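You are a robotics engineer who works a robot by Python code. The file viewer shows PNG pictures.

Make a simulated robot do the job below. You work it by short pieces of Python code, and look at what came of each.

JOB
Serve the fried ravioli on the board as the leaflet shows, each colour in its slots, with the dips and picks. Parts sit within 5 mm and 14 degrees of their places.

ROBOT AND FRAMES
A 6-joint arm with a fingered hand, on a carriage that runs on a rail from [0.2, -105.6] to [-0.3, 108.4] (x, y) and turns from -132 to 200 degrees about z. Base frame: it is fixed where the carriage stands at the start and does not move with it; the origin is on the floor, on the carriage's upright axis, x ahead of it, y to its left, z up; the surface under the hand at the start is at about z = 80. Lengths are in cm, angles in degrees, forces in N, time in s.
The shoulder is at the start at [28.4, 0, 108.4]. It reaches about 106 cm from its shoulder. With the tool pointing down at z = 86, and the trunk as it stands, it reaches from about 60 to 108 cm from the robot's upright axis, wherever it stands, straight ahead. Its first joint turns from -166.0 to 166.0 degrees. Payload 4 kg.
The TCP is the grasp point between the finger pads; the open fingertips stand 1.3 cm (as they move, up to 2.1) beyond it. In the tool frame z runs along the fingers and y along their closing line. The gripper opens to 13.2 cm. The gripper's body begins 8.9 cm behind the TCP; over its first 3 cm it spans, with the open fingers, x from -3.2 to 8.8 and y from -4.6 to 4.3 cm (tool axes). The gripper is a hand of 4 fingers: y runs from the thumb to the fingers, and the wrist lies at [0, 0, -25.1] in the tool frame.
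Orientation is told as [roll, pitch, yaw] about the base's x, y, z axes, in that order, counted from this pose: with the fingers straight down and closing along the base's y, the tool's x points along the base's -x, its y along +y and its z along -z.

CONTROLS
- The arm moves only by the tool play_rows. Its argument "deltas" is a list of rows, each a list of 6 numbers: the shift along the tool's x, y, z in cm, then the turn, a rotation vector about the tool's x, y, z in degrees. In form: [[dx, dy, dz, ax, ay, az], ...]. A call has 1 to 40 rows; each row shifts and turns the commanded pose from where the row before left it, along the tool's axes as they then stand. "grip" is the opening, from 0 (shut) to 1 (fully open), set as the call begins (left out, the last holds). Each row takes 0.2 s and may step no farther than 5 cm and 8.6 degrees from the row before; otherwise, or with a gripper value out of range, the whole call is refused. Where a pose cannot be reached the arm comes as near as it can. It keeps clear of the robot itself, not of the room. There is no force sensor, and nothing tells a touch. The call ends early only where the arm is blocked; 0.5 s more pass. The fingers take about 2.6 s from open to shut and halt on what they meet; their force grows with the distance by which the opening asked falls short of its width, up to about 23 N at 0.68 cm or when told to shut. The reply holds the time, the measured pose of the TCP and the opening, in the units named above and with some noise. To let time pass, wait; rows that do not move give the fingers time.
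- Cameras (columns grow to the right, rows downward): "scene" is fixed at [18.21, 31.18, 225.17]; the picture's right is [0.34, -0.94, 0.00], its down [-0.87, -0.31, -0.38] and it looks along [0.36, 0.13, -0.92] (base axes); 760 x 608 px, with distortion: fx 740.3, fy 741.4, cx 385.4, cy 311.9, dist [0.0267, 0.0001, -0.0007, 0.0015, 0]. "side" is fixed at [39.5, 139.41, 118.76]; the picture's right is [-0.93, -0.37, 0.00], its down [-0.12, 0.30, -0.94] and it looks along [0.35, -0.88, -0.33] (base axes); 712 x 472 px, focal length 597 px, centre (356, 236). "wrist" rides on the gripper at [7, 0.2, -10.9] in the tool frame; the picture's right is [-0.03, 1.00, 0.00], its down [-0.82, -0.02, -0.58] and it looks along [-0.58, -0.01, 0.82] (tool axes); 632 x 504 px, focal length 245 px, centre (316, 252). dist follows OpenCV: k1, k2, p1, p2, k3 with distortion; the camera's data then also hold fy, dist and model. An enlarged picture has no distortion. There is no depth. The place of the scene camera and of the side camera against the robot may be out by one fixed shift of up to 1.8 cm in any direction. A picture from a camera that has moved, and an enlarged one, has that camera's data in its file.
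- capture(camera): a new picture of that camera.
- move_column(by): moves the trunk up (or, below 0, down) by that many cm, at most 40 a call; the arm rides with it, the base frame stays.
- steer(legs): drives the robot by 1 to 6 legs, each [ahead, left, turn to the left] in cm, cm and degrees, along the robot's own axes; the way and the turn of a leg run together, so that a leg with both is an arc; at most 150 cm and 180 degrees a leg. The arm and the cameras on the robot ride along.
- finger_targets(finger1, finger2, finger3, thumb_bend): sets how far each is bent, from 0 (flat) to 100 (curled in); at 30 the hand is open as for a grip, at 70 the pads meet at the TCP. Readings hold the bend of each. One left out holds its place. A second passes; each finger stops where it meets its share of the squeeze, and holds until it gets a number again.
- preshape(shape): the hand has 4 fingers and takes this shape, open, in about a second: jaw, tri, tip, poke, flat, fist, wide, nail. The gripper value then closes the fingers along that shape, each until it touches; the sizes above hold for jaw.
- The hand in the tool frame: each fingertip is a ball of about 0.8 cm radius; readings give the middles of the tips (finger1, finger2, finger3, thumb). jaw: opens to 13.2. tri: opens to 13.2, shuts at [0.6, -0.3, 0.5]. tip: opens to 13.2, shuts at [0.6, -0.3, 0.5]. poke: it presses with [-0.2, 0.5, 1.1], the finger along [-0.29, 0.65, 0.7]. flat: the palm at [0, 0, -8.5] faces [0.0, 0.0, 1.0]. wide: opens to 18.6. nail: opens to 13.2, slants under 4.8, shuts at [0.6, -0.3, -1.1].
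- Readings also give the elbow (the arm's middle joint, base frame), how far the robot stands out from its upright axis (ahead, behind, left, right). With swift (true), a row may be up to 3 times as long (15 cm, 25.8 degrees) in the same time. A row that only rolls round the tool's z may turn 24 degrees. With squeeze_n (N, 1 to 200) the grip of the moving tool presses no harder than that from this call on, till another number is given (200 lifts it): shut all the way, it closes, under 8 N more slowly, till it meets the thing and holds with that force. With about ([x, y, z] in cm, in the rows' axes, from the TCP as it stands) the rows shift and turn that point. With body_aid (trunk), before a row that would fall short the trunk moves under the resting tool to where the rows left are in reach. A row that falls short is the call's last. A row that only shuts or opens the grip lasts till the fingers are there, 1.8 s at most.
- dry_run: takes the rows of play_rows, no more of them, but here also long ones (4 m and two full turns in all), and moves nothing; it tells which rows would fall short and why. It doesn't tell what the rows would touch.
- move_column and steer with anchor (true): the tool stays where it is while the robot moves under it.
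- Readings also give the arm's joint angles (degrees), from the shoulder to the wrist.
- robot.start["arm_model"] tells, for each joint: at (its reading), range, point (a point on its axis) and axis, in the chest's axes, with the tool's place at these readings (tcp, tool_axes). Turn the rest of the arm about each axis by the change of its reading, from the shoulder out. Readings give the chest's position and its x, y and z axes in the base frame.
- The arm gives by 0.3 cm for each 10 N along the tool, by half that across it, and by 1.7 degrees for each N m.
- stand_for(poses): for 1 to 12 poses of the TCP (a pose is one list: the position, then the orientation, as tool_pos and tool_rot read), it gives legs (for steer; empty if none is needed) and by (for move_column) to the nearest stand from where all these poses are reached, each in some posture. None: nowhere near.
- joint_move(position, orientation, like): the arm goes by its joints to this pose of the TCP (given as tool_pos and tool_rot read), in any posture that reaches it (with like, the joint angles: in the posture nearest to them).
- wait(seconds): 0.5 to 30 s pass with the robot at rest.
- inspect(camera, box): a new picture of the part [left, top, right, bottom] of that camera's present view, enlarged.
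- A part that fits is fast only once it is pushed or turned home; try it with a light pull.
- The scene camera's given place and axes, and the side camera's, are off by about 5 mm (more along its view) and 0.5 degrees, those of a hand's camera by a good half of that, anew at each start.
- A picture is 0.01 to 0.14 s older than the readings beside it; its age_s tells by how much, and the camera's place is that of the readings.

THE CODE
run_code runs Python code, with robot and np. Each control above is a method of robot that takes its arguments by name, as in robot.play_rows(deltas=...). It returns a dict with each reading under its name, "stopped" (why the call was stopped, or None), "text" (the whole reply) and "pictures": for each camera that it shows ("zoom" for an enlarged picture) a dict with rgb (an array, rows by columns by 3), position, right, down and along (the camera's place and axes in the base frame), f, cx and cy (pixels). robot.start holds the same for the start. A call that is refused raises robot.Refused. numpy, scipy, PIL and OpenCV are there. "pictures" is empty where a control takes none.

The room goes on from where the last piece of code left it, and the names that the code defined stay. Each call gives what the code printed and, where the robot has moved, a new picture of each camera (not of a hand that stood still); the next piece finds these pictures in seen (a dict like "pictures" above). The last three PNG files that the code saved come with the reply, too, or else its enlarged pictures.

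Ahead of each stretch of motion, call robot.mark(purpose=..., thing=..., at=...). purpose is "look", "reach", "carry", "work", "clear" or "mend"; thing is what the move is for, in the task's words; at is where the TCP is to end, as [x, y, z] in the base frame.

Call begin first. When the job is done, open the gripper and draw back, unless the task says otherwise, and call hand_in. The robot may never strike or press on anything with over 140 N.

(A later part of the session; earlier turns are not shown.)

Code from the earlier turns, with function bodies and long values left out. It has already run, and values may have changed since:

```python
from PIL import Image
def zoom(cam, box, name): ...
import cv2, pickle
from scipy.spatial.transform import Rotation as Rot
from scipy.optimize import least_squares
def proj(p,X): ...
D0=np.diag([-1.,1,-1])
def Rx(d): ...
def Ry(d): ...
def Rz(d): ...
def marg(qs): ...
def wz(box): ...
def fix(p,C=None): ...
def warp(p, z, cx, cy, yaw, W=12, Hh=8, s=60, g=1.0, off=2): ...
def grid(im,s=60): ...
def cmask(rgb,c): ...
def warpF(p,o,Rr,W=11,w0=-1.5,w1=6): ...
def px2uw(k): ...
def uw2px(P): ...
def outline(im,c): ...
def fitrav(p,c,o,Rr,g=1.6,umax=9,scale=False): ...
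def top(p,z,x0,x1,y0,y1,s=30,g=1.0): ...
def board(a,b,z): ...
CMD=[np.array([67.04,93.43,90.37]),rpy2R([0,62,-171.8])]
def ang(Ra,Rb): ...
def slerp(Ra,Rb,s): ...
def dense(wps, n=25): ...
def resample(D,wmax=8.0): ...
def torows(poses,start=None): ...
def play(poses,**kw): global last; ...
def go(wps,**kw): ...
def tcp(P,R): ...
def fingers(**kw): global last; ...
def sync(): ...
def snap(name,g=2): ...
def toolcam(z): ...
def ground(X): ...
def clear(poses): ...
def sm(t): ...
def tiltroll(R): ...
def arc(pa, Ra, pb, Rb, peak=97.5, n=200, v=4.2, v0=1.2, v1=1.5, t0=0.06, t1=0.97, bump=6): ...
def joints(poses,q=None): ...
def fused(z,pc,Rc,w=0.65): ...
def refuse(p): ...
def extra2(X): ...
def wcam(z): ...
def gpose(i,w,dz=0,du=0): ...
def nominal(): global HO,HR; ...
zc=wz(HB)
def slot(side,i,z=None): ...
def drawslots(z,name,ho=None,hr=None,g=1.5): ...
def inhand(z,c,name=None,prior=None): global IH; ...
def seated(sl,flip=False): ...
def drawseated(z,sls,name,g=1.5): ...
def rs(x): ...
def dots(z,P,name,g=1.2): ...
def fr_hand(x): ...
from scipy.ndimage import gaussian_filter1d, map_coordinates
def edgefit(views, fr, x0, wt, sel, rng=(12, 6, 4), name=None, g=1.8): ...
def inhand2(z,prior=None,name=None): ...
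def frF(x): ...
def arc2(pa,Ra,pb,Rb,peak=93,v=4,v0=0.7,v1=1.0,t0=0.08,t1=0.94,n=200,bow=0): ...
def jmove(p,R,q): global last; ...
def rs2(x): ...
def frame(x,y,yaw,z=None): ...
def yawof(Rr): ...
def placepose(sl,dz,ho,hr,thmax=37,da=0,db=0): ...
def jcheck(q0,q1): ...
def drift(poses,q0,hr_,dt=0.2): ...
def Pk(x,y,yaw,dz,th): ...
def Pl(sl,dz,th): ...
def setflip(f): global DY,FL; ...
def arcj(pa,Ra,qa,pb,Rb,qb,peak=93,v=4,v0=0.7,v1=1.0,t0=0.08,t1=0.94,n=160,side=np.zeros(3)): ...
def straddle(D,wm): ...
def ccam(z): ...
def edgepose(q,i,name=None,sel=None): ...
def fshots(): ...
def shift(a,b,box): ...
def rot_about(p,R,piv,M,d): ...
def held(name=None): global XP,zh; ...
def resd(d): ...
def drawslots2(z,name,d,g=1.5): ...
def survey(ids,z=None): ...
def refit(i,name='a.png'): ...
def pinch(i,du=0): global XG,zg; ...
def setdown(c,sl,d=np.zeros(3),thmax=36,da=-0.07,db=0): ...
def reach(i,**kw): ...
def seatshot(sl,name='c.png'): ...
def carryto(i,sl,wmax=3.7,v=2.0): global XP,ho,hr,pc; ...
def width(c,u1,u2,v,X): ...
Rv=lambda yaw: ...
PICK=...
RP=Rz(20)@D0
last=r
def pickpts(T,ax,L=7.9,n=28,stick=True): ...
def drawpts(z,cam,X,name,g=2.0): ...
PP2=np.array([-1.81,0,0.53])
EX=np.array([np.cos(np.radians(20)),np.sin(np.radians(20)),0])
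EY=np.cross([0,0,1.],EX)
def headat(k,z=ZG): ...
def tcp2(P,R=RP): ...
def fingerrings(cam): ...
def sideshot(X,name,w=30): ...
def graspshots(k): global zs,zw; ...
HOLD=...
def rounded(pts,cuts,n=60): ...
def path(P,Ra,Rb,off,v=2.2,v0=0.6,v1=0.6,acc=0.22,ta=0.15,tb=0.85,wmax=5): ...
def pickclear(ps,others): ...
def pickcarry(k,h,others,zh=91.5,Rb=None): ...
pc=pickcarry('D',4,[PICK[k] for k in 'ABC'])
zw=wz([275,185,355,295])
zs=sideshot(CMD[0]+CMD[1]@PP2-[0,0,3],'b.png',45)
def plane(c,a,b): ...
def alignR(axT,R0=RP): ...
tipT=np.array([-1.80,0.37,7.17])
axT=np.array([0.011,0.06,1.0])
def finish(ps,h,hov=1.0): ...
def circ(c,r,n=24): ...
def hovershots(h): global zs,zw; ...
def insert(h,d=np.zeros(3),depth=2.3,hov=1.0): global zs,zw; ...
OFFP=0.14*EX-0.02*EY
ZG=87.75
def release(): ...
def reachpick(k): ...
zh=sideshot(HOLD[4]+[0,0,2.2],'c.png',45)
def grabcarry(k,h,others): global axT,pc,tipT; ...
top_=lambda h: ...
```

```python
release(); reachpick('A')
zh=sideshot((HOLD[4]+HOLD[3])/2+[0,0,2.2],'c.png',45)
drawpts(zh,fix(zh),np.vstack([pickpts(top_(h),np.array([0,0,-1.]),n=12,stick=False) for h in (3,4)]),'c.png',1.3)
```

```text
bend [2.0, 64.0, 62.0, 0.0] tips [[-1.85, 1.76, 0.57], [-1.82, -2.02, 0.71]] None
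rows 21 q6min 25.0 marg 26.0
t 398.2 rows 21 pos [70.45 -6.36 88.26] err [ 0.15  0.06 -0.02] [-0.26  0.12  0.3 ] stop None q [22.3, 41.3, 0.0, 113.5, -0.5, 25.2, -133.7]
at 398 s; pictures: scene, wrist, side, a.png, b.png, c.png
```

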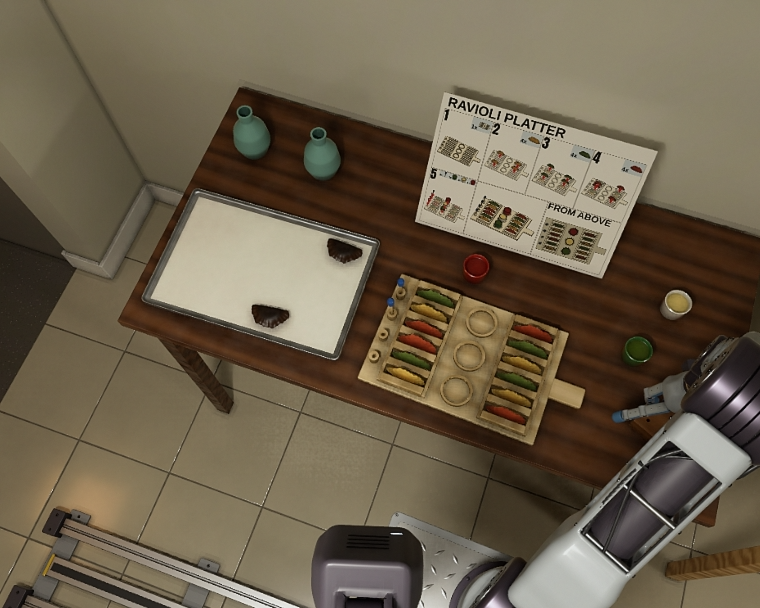

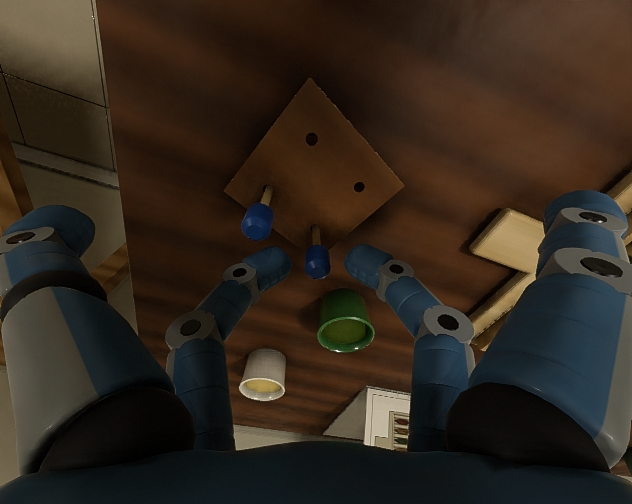

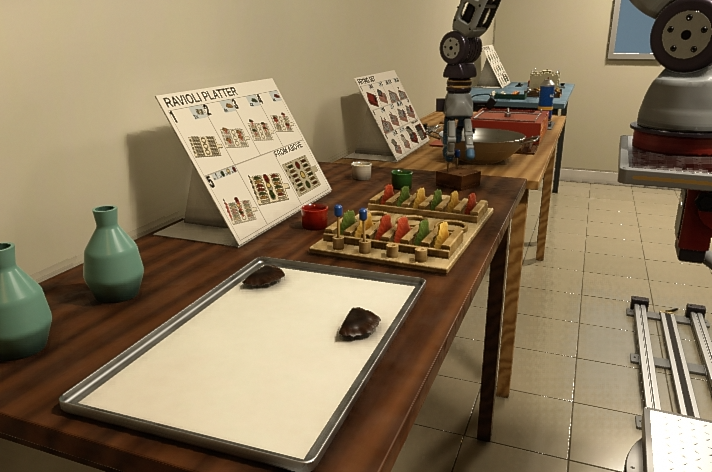

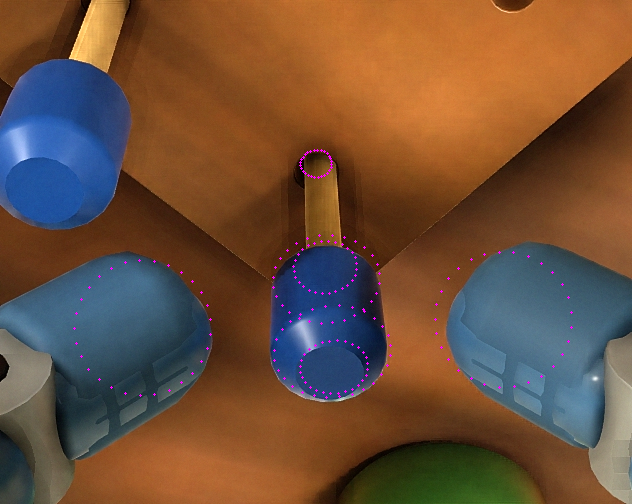

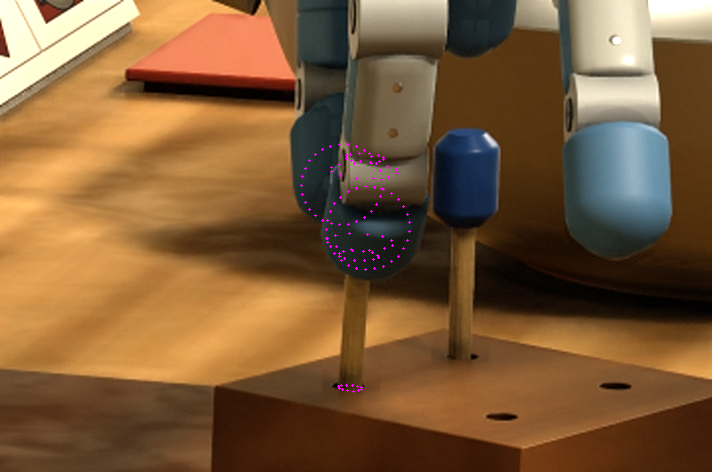

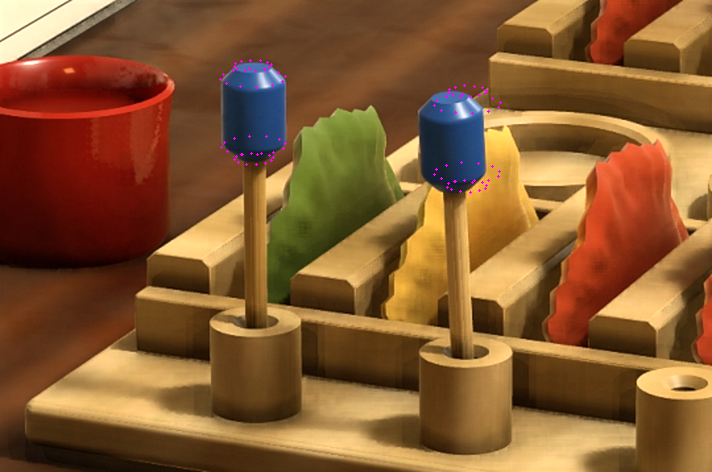

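```python
grabcarry('A',2,[PICK['B'],top_(3),top_(4)])
```

```text
bend [2.0, 66.0, 65.0, 0.0] tips [[-1.7, 1.42, 0.55], [-1.84, -1.43, 0.71]] None
rows 35 q6min 26.0 marg 24.0 step 2.9 pick clear 2.93
t 407.2 rows 35 pos [66.6  49.45 91.81] err [-0.04  0.03 -0.11] [ 0.28 -0.    0.2 ] stop None q [-42.4, 41.3, 0.0, 104.4, -4.3, 35.4, -65.9]
tips [[-1.82, 1.2, 0.63], [-1.79, -1.44, 0.66]]
zw pred tip [[319. 126.]] hole [[320. 102.]]
zt pred tip [[322. 303.]] hole [[326. 244.]]
side pred tip [[355. 361.]] hole [[354. 414.]]
at 407 s; pictures: scene, wrist, side, b.png, a.png, c.png
```

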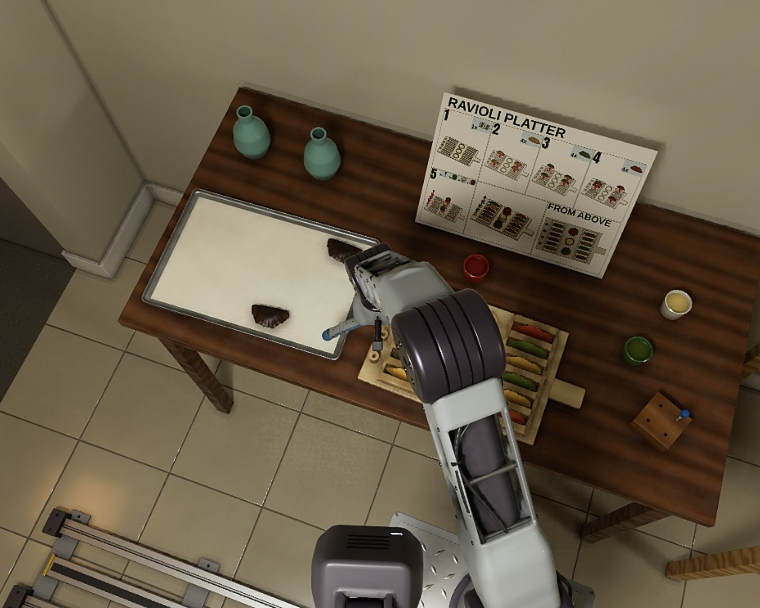

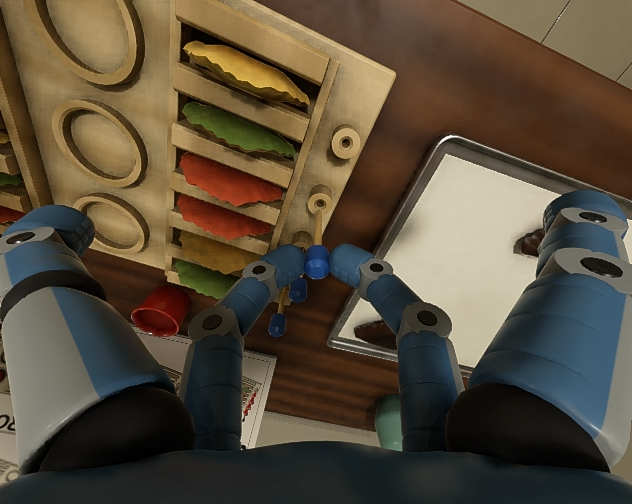

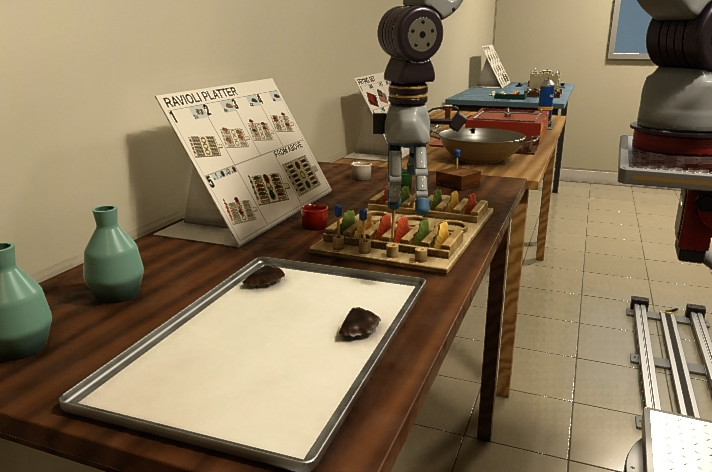

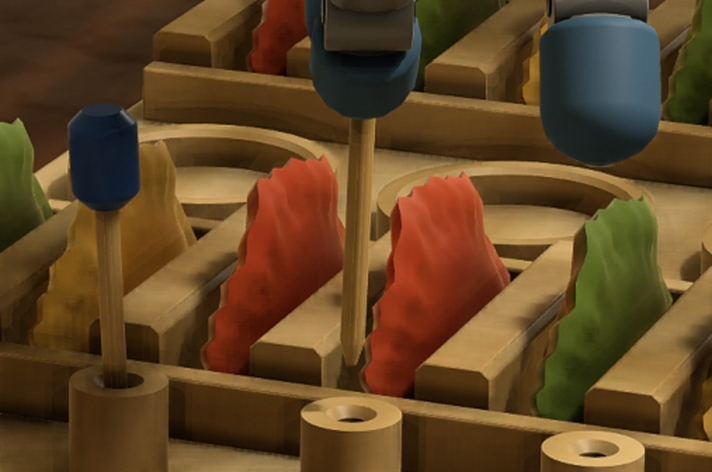

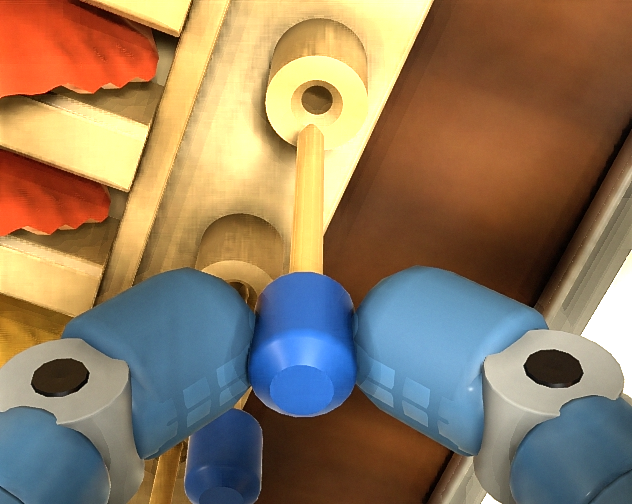

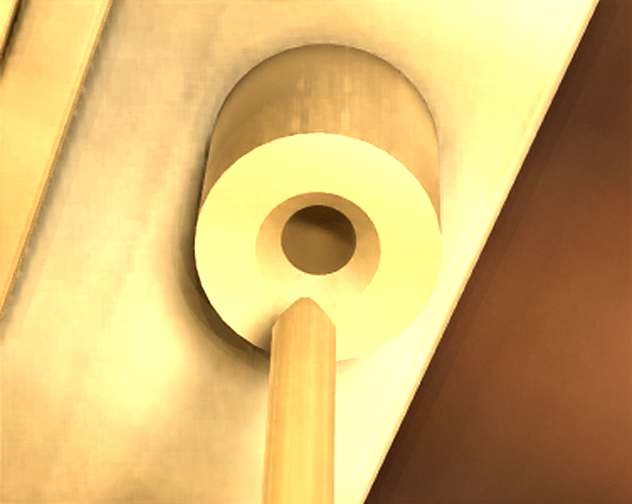

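```python
def insert(h,d=np.zeros(3),depth=2.12,hov=1.0,lean=np.zeros(3)):
    a=np.array([0,0,-1.])+lean; v=np.cross(a/np.linalg.norm(a),[0,0,-1.]); R=Rot.from_rotvec(v).as_matrix()@CMD[1]
    p=CMD[0]+CMD[1]@tipT+d-R@tipT
    go([(p-[0,0,hov*0.7],R,0.4),(p-[0,0,hov+depth],R,0.5)]); print('tips',last['fingertips'][1:3])
    global zw,zs
    zw=wz([280,180,360,300]); zs=sideshot(HOLD[h]+[0,0,2.6],'b.png',42)
    Image.fromarray(np.clip(zw['rgb']*2.0,0,255).astype(np.uint8)).save('a.png')
insert(2,d=-0.01*EX+0.07*EY,hov=1.0,lean=0.035*EX-0.015*EY)
```

```text
t 409.3 rows 7 pos [66.79 49.56 88.66] err [-0.09  0.09 -0.19] [ 0.14 -0.38  0.28] stop None q [-41.8, 45.1, 0.0, 102.6, -2.5, 34.6, -67.9]
tips [[-1.82, 1.2, 0.63], [-1.79, -1.44, 0.66]]
at 409 s; pictures: scene, wrist, side, b.png, a.png
```

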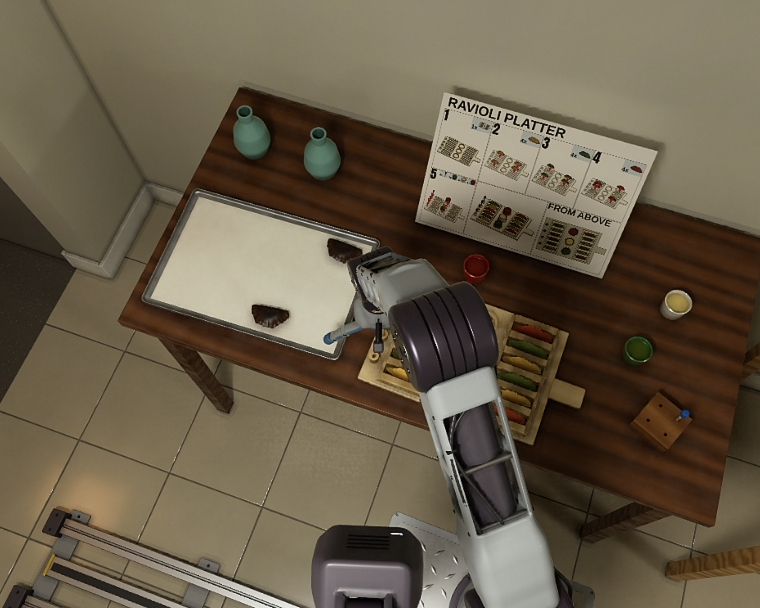

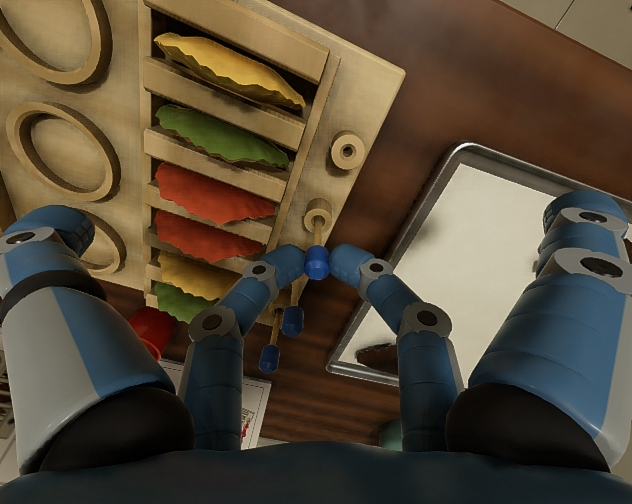

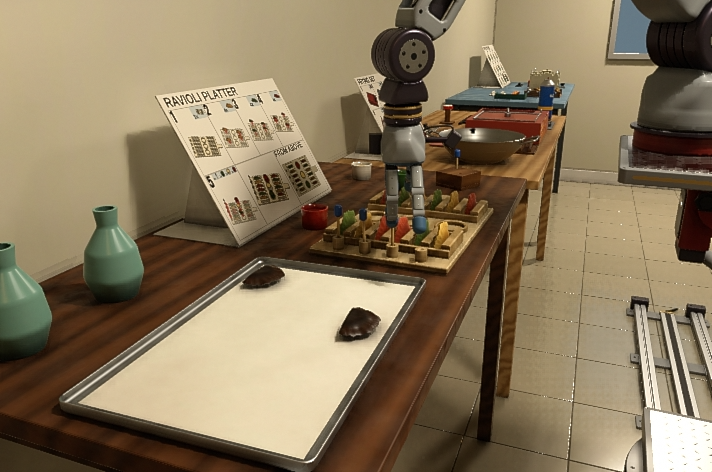

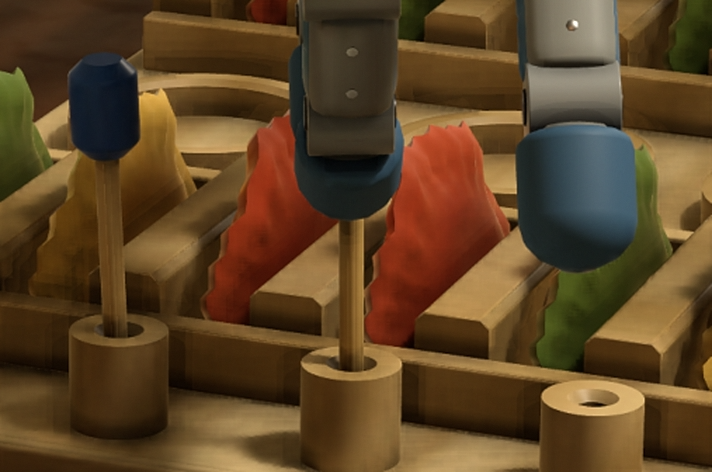

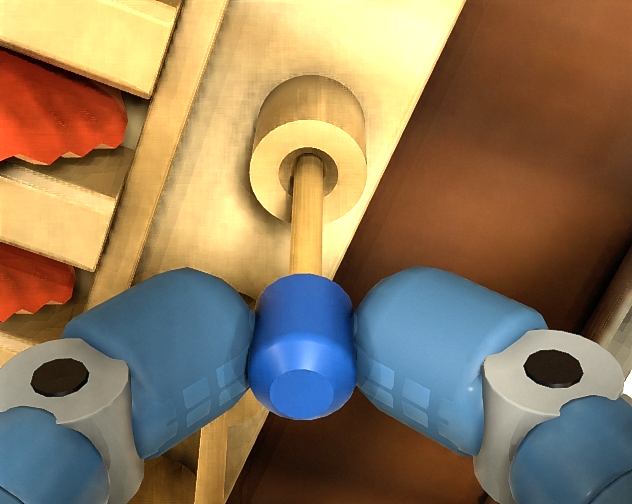

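```python
release(); reachpick('B')
zh=sideshot(HOLD[3]+[0,0,2.2],'c.png',48)
drawpts(zh,fix(zh),np.vstack([pickpts(top_(h),np.array([0,0,-1.]),n=12,stick=False) for h in (2,3,4)]),'c.png',1.3)
```

```text
bend [2.0, 63.0, 62.0, 0.0] tips [[-1.85, 1.84, 0.6], [-1.75, -2.01, 0.68]] None
rows 21 q6min 25.0 marg 22.0
t 415.2 rows 21 pos [ 68.8  -10.03  88.26] err [-0.07 -0.03 -0.02] [-0.03  0.09  0.1 ] stop None q [27.0, 41.3, 0.0, 113.3, -0.1, 25.3, -138.6]
at 415 s; pictures: scene, wrist, side, a.png, b.png, c.png
```

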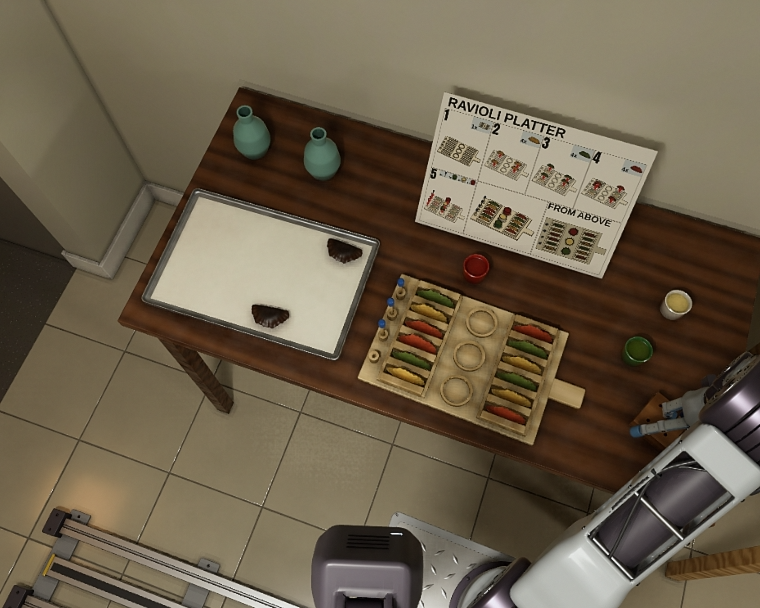

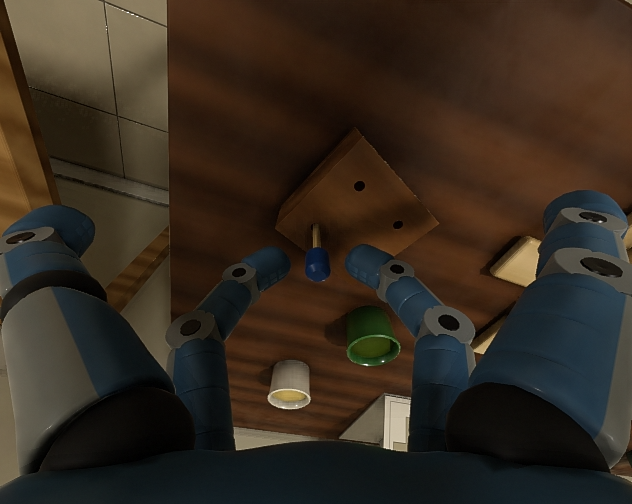

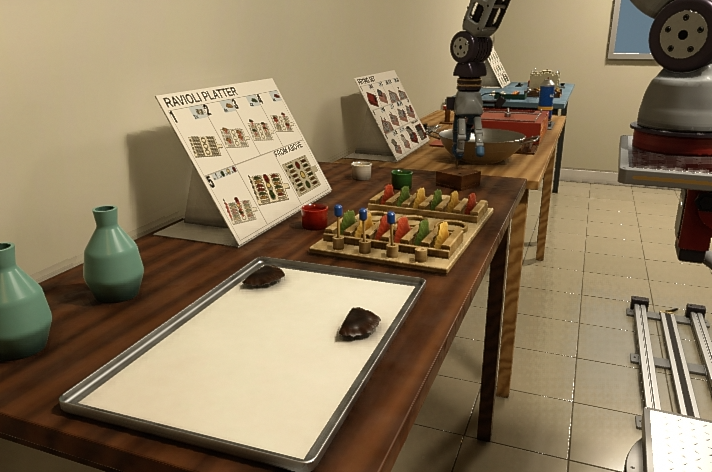

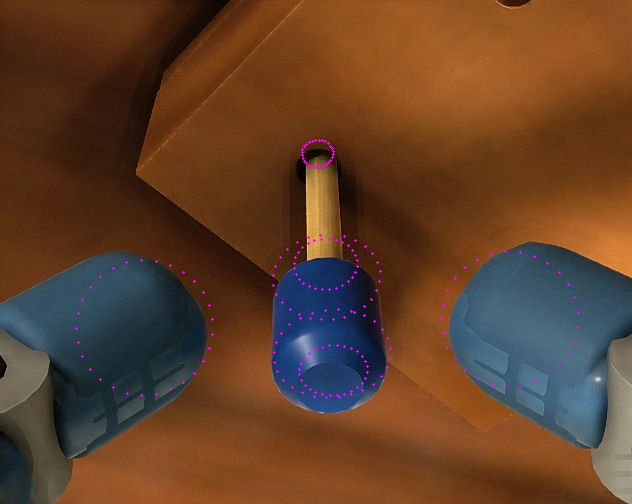

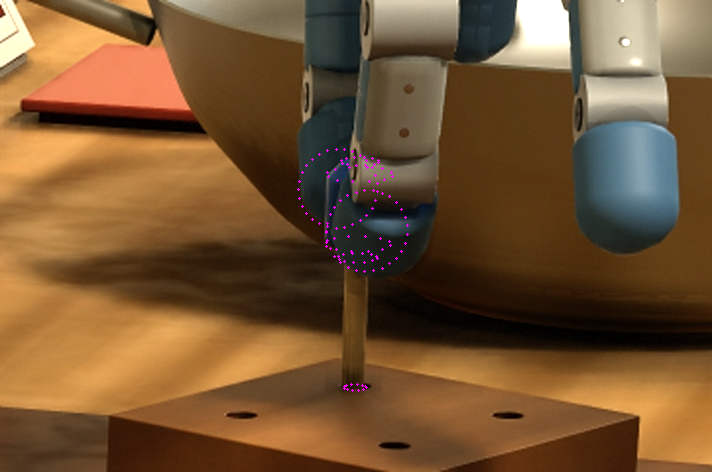

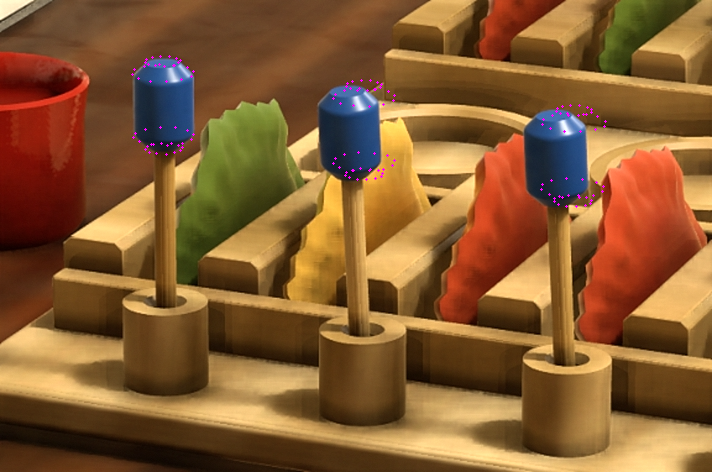

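```python
grabcarry('B',1,[top_(2),top_(3),top_(4)])
```

```text
bend [2.0, 66.0, 65.0, 0.0] tips [[-1.84, 1.53, 0.55], [-1.81, -1.49, 0.72]] None
rows 37 q6min 26.0 marg 18.0 step 3.1 pick clear 3.99
t 424.6 rows 37 pos [61.72 49.55 91.78] err [ 0.06 -0.03 -0.14] [-0.07  0.08 -0.1 ] stop None q [-46.2, 38.4, 0.0, 111.0, -5.1, 32.0, -60.9]
tips [[-1.8, 1.2, 0.56], [-1.82, -1.4, 0.65]]
zw pred tip [[319. 126.]] hole [[320. 102.]]
zt pred tip [[322. 303.]] hole [[326. 244.]]
side pred tip [[352. 361.]] hole [[351. 414.]]
at 425 s; pictures: scene, wrist, side, b.png, a.png, c.png
```

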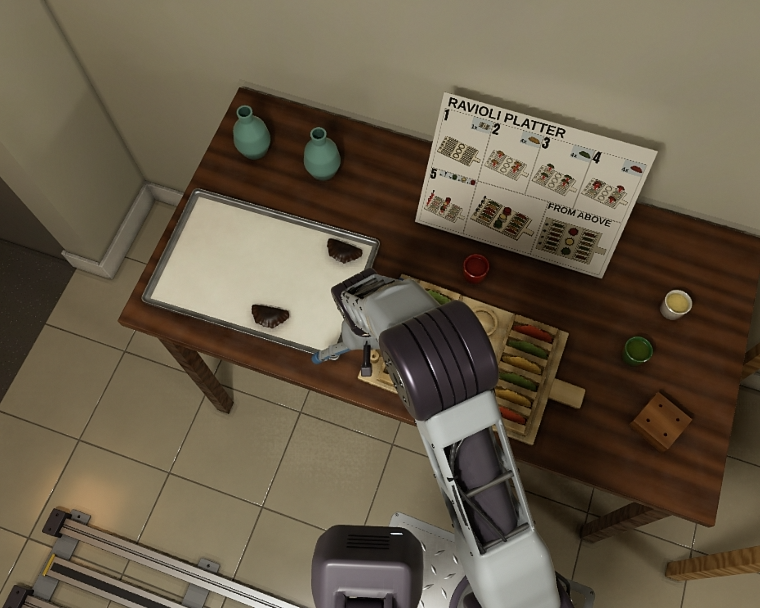

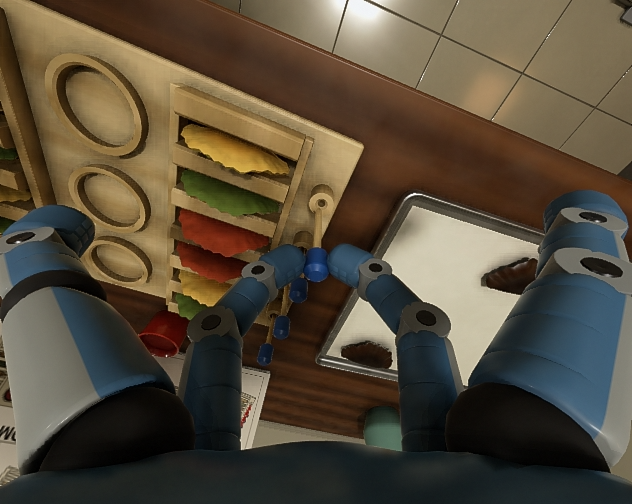

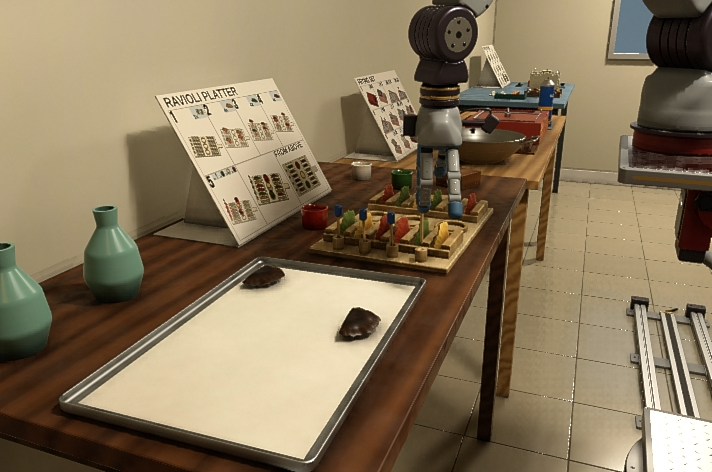

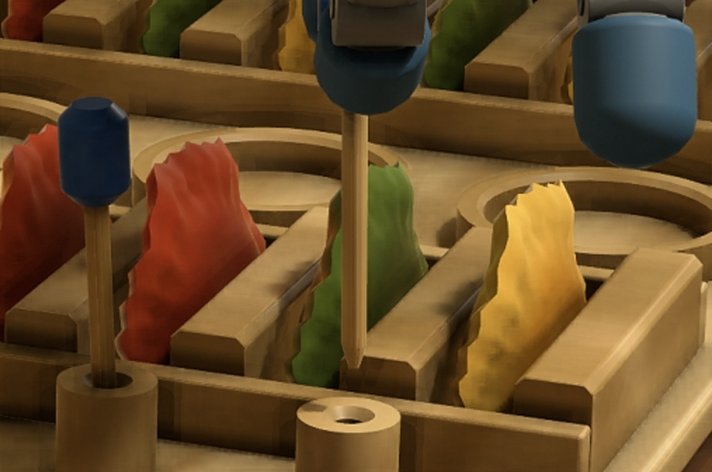

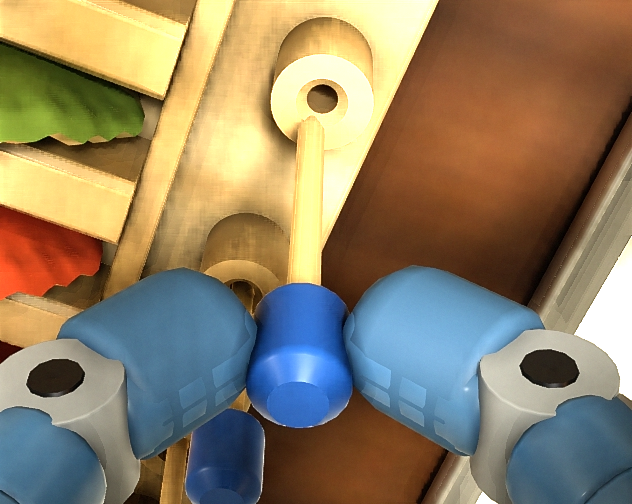

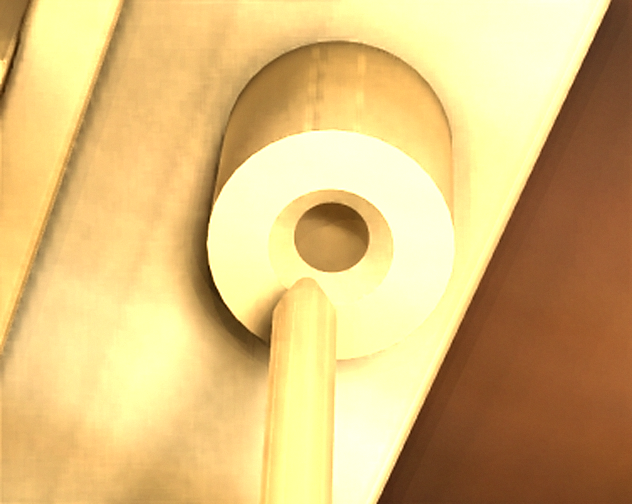

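```python
insert(1,d=0.09*EX+0.17*EY,hov=0.97,lean=-0.01*EX-0.008*EY)
```

```text
t 426.3 rows 7 pos [61.74 49.67 88.84] err [ 0.11 -0.02  0.03] [-0.21  0.   -0.1 ] stop None q [-46.2, 41.6, 0.0, 111.2, -5.4, 28.0, -60.6]
tips [[-1.8, 1.2, 0.56], [-1.82, -1.4, 0.65]]
at 426 s; pictures: scene, wrist, side, b.png, a.png
```

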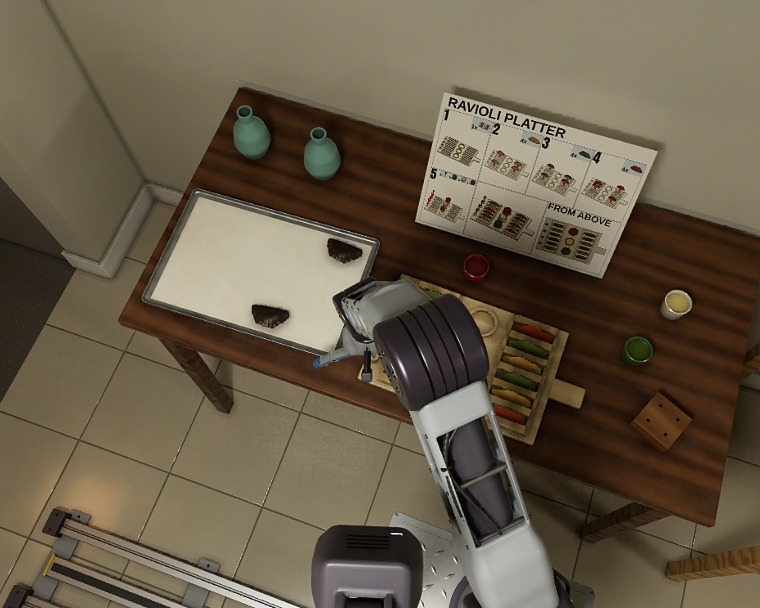

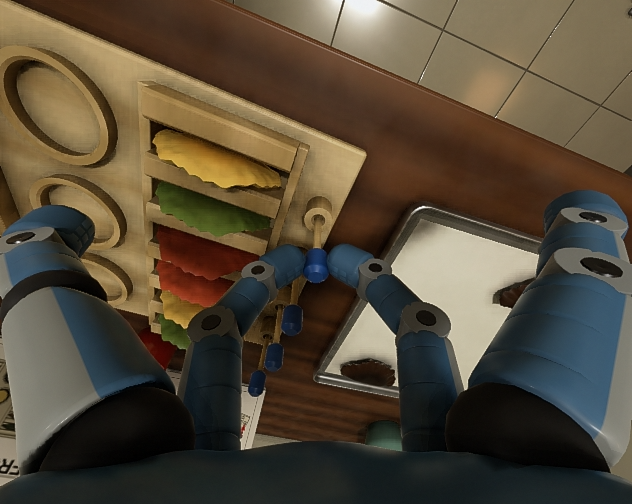

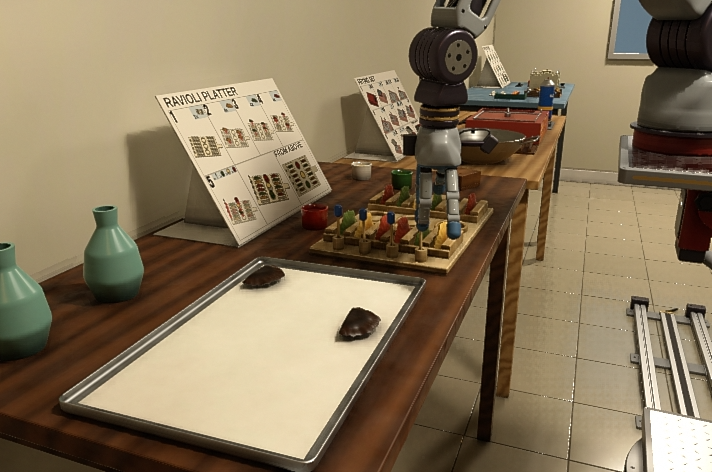

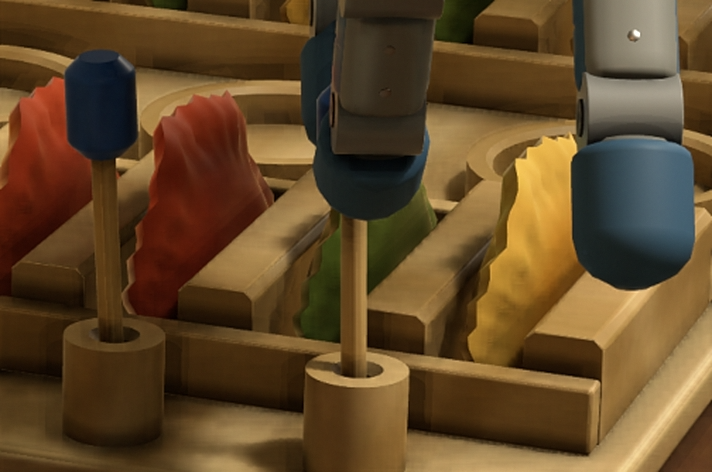

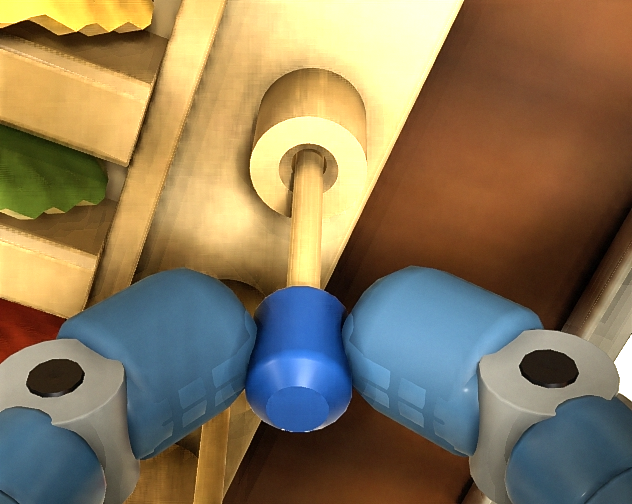

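```python
CUP={'green':np.array([81.91,0.51,80.3]),'white':np.array([94.67,-4.92,80.3]),'red':np.array([88.89,36.45,80.3])}
RC=Rz(-2)@D0; PC=np.array([0,0,0.55]); HG=2.6; DC=np.array([0.17,0.06,0])
release()
Pa=CMD[0]+CMD[1]@PC; Pb=CUP['green']+DC+[0,0,6.6]
robot.mark(purpose="reach",thing="green dip",at=(CUP['green']+[0,0,HG+0.55]).tolist())
P=rounded([Pa,np.r_[Pa[:2],95.0],np.r_[Pb[:2],93.5],Pb],[(4.0,12),(14,5.6)])
ps=path(P,CMD[1],RC,PC,v=4.2,v0=1.0,v1=0.9,acc=0.4); Q=joints(ps); print(len(ps),Q[:,5].min(),marg(Q).min())
r=play(ps,grip=0.335); print(r['text'])
```

```text
bend [2.0, 64.0, 62.0, 0.0] tips [[-1.79, 1.85, 0.57], [-1.8, -2.06, 0.69]] None
19 28.932990186006485 29.126369555629978
t 431.9 rows 19 pos [82.27  0.59 87.41] err [ 0.19  0.02 -0.04] [ 0.1 -0.   0.2] stop None q [11.7, 49.3, 0.0, 95.6, 0.2, 35.2, -101.5]
time: 431.9
tool_pos: [82.27, 0.59, 87.41]
tool_rot: [0.1, 0.0, -1.8]
opening: 6.21
shape: wide
bend: [51.0, 51.0, 51.0, 51.0]
fingertips: [[1.79, 3.94, 0.6], [-1.82, 3.95, 0.54], [-1.78, -4.02, 0.53], [1.74, -3.89, 0.6]]
joint angles: [11.7, 49.3, 0.0, 95.6, 0.2, 35.2, -101.5]
elbow: [58.1, 6.11, 141.31]
joints allow a turn about the tool's z of: [270.0, -70.0]
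trunk travel left (down, up): [-48.1, 14.8]
robot x, y, heading: [-0.17, 14.79, -1.4]
stands out: [88.4, 30.0, 116.9, 143.8]
chest position: [24.15, 14.18, 116.55]
chest axes: [[0.9996, -0.0269, 0.0], [0.0269, 0.9996, 0.0], [0.0, 0.0, 1.0]]
at 432 s; pictures: scene, wrist, side
```

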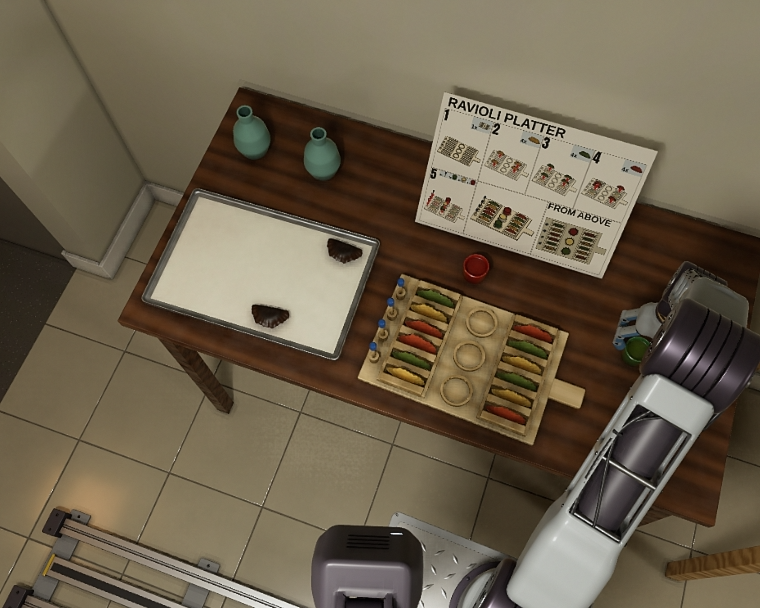

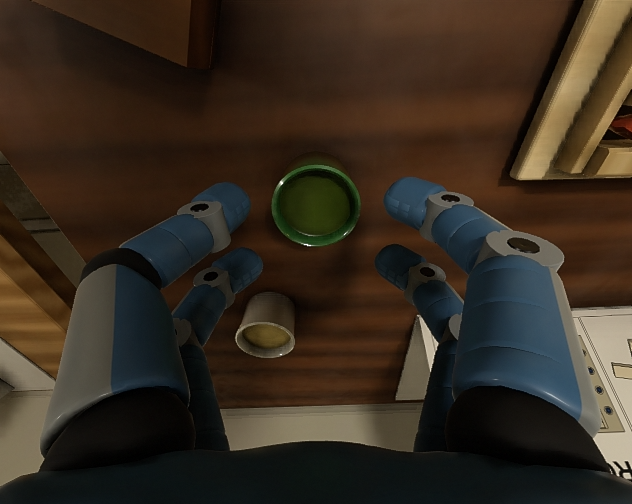

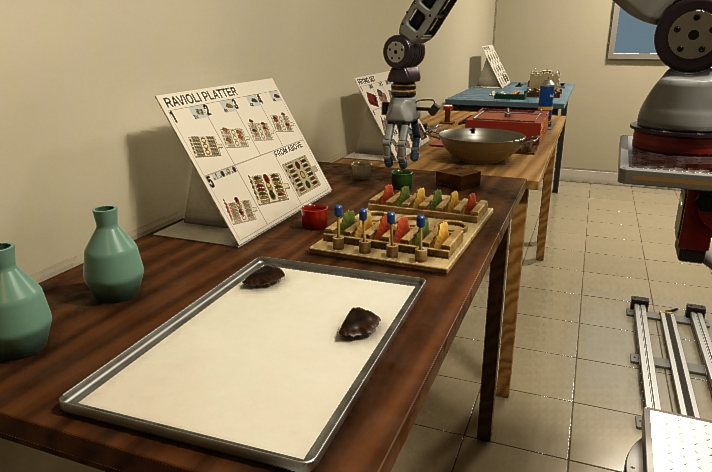

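```python
def circpts(c,r,a,Rm=np.eye(3)): return c+r*np.stack([np.cos(a),np.sin(a),0*a],1)@Rm.T
def curvefit(views,model,x0,wt,rng=(10,5,3),names=None,g=1.8):
    # model(x)-> list over views of list of 3D polylines
    x=np.array(x0,float); x0=x.copy(); wt=np.array(wt,float)
    labs=[cv2.GaussianBlur(np.log(q['rgb'].astype(np.float32)+12),(0,0),1.0) for q in views]
    for rg in rng:
        obs=[]
        for q,L,cur in zip(views,labs,model(x)):
            a=np.vstack([proj(q,c) for c in cur]); t=np.vstack([np.gradient(proj(q,c),axis=0) for c in cur]); n=np.stack([t[:,1],-t[:,0]],1); n/=np.linalg.norm(n,axis=1)[:,None]
            s=np.arange(-rg,rg+.1,0.25); pts=a[:,None]+s[None,:,None]*n[:,None]
            def smp(pp): return np.stack([map_coordinates(L[...,c],[pp[...,1],pp[...,0]],order=1,mode='nearest') for c in range(3)],-1)
            d=smp(pts+n[:,None])-smp(pts-n[:,None]); dm=d.mean(-1,keepdims=True)
            G=np.sqrt(4*((d-dm)**2).sum(-1)+dm[...,0]**2)*np.exp(-(s/rg)**2*0.5); j=G.argmax(1); w=np.clip(G.max(1)/0.12,0,1)
            H,W=q['rgb'].shape[:2]; w=w*((a[:,0]>3)&(a[:,0]<W-3)&(a[:,1]>3)&(a[:,1]<H-3))
            obs.append((a+s[j][:,None]*n,n,w))
        def res(x):
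            r=[]
            for q,(b,n,w),cur in zip(views,obs,model(x)):
                e=((np.vstack([proj(q,c) for c in cur])-b)*n).sum(1); f=rg/4; r.append(w*f*np.sign(e)*np.sqrt(np.log1p((e/f)**2)))
            return np.r_[np.concatenate(r),(x-x0)*wt]
        sol=least_squares(res,x); x=sol.x
    if names:
        for q,cur,nm in zip(views,model(x),names):
            if nm is None: continue
            im=np.clip(q['rgb'].astype(float)*g,0,255).astype(np.uint8)
            for uv in proj(q,np.vstack(cur)): cv2.circle(im,tuple(uv.round().astype(int).tolist()),0,(255,0,255),-1)
            Image.fromarray(im).save(nm)
    return x,round(float(np.median(np.abs(sol.fun[:-len(x)]))),2)
AA=np.linspace(0,2*np.pi,90)
np.set_printoptions(precision=3,suppress=True)
zw=wz([250,145,382,255]); cw=ccam(zw)
x,m=curvefit([cw],lambda x:[[circpts(x[:3],x[3],AA)]],[82.08,0.55,84.2,2.72],[1,1,1000,1],rng=(14,6,3),names=['a.png'],g=2.5); print('rim',x,m,'cmd',CMD[0])
zR=zoom('scene',[410,298,530,412],'b.png'); cr=fix(zR)
RING={}
for k,a in (('green',-7.8),('white',0),('red',7.8)):
    c=board(a,0,82.2); x,m=curvefit([cr],lambda x:[[circpts(x[:3],x[3],AA),circpts(x[:3],x[4],AA)]],[*c,2.62,3.2],[1,1,1000,1,1],rng=(6,3,2)); print(k,x,m,c); RING[k]=x
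drawpts(zR,cr,np.vstack([circpts(v[:3],r_,AA[::3]) for v in RING.values() for r_ in v[3:]]),'b.png',1.2)
zs=zoom('side',[375,145,429,195],'c.png')
```

```text
rim [81.985  0.547 84.2    2.722] 0.2 cmd [82.08  0.57 87.45]
green [62.187 32.343 82.2    2.534  3.285] 0.4 [62.135 32.302 82.2  ]
white [70.044 32.051 82.2    2.659  3.295] 0.43 [69.93 32.03 82.2 ]
red [77.948 31.781 82.2    2.619  3.202] 0.35 [77.725 31.758 82.2  ]
at 432 s; pictures: a.png, b.png, c.png
```

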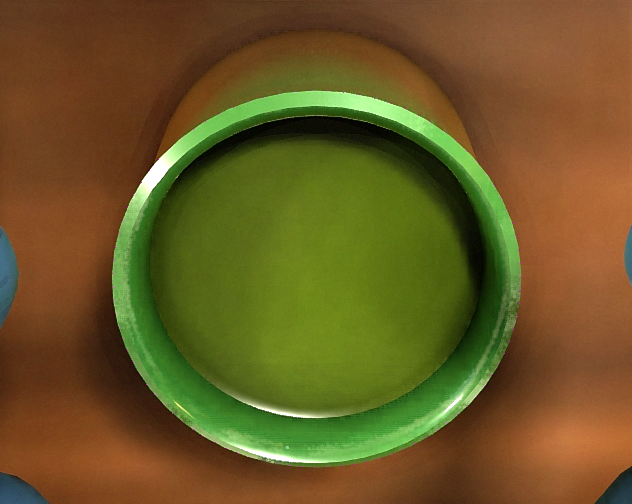

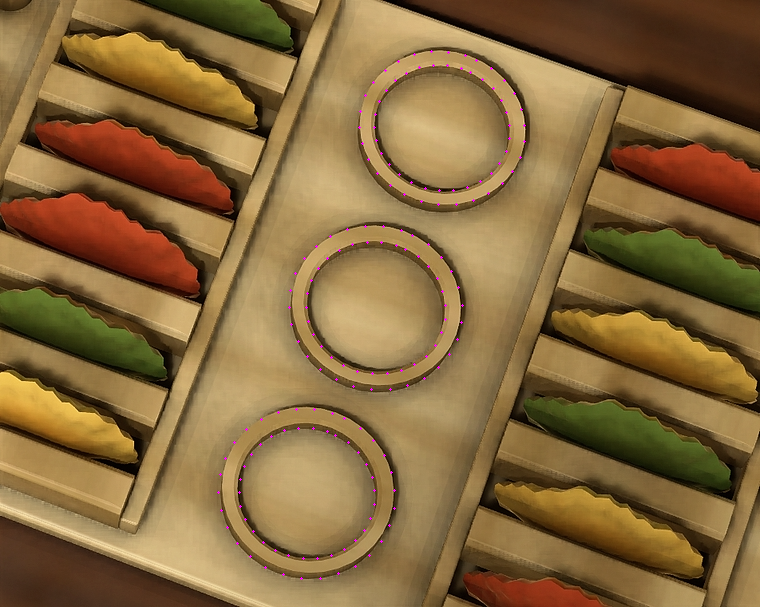

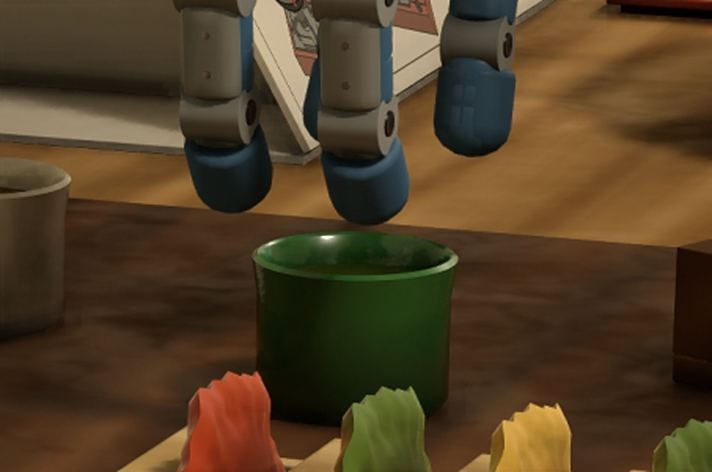

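```python
def grabcup(xy):
    P=np.r_[xy,80.3+HG]
    go([(P+[0,0,2.4]-RC@PC,RC,0.9),(P-RC@PC,RC,0.7)])
    global last
    r=robot.play_rows(deltas=[[0]*6],grip=0.0,squeeze_n=12); last=r; print(r['time'],r['opening'],r['fingertips'],r['stopped'])
def incup(name='a.png',x0=None):
    global zc
    zc=wz([230,160,402,325]); tc=toolcam(zc)
    def md(x):
        Rm=Rx(x[3])@Ry(x[4]); return [[circpts(x[:3],2.72,np.r_[np.linspace(-0.5,0.5,25)],Rm),circpts(x[:3],2.72,np.linspace(1.3,5.0,70),Rm)]]
    x,m=curvefit([tc],md,[0,0,0.55+HG-3.9,0,0] if x0 is None else x0,[1,1,1,.3,.3],rng=(12,6,3),names=[name],g=2.2); print('in hand',x,m); return x
grabcup([81.985,0.547]); XC=incup()
zs=zoom('side',[375,150,429,200],'c.png')
```

```text
t 433.6 rows 6 pos [81.88  0.56 83.53] err [-0.105  0.013  0.08 ] [ 0.107  0.196 -0.   ] stop None q [11.7, 53.2, 0.0, 95.4, 0.2, 31.6, -101.5]
435.2 3.39 [[1.83, 2.52, 0.47], [-1.78, 2.78, 0.49], [-1.83, -2.58, 0.45], [1.85, -2.28, 0.52]] None
in hand [-0.134  0.111 -0.76   0.142  0.192] 0.2
at 435 s; pictures: scene, wrist, side, a.png, c.png
```

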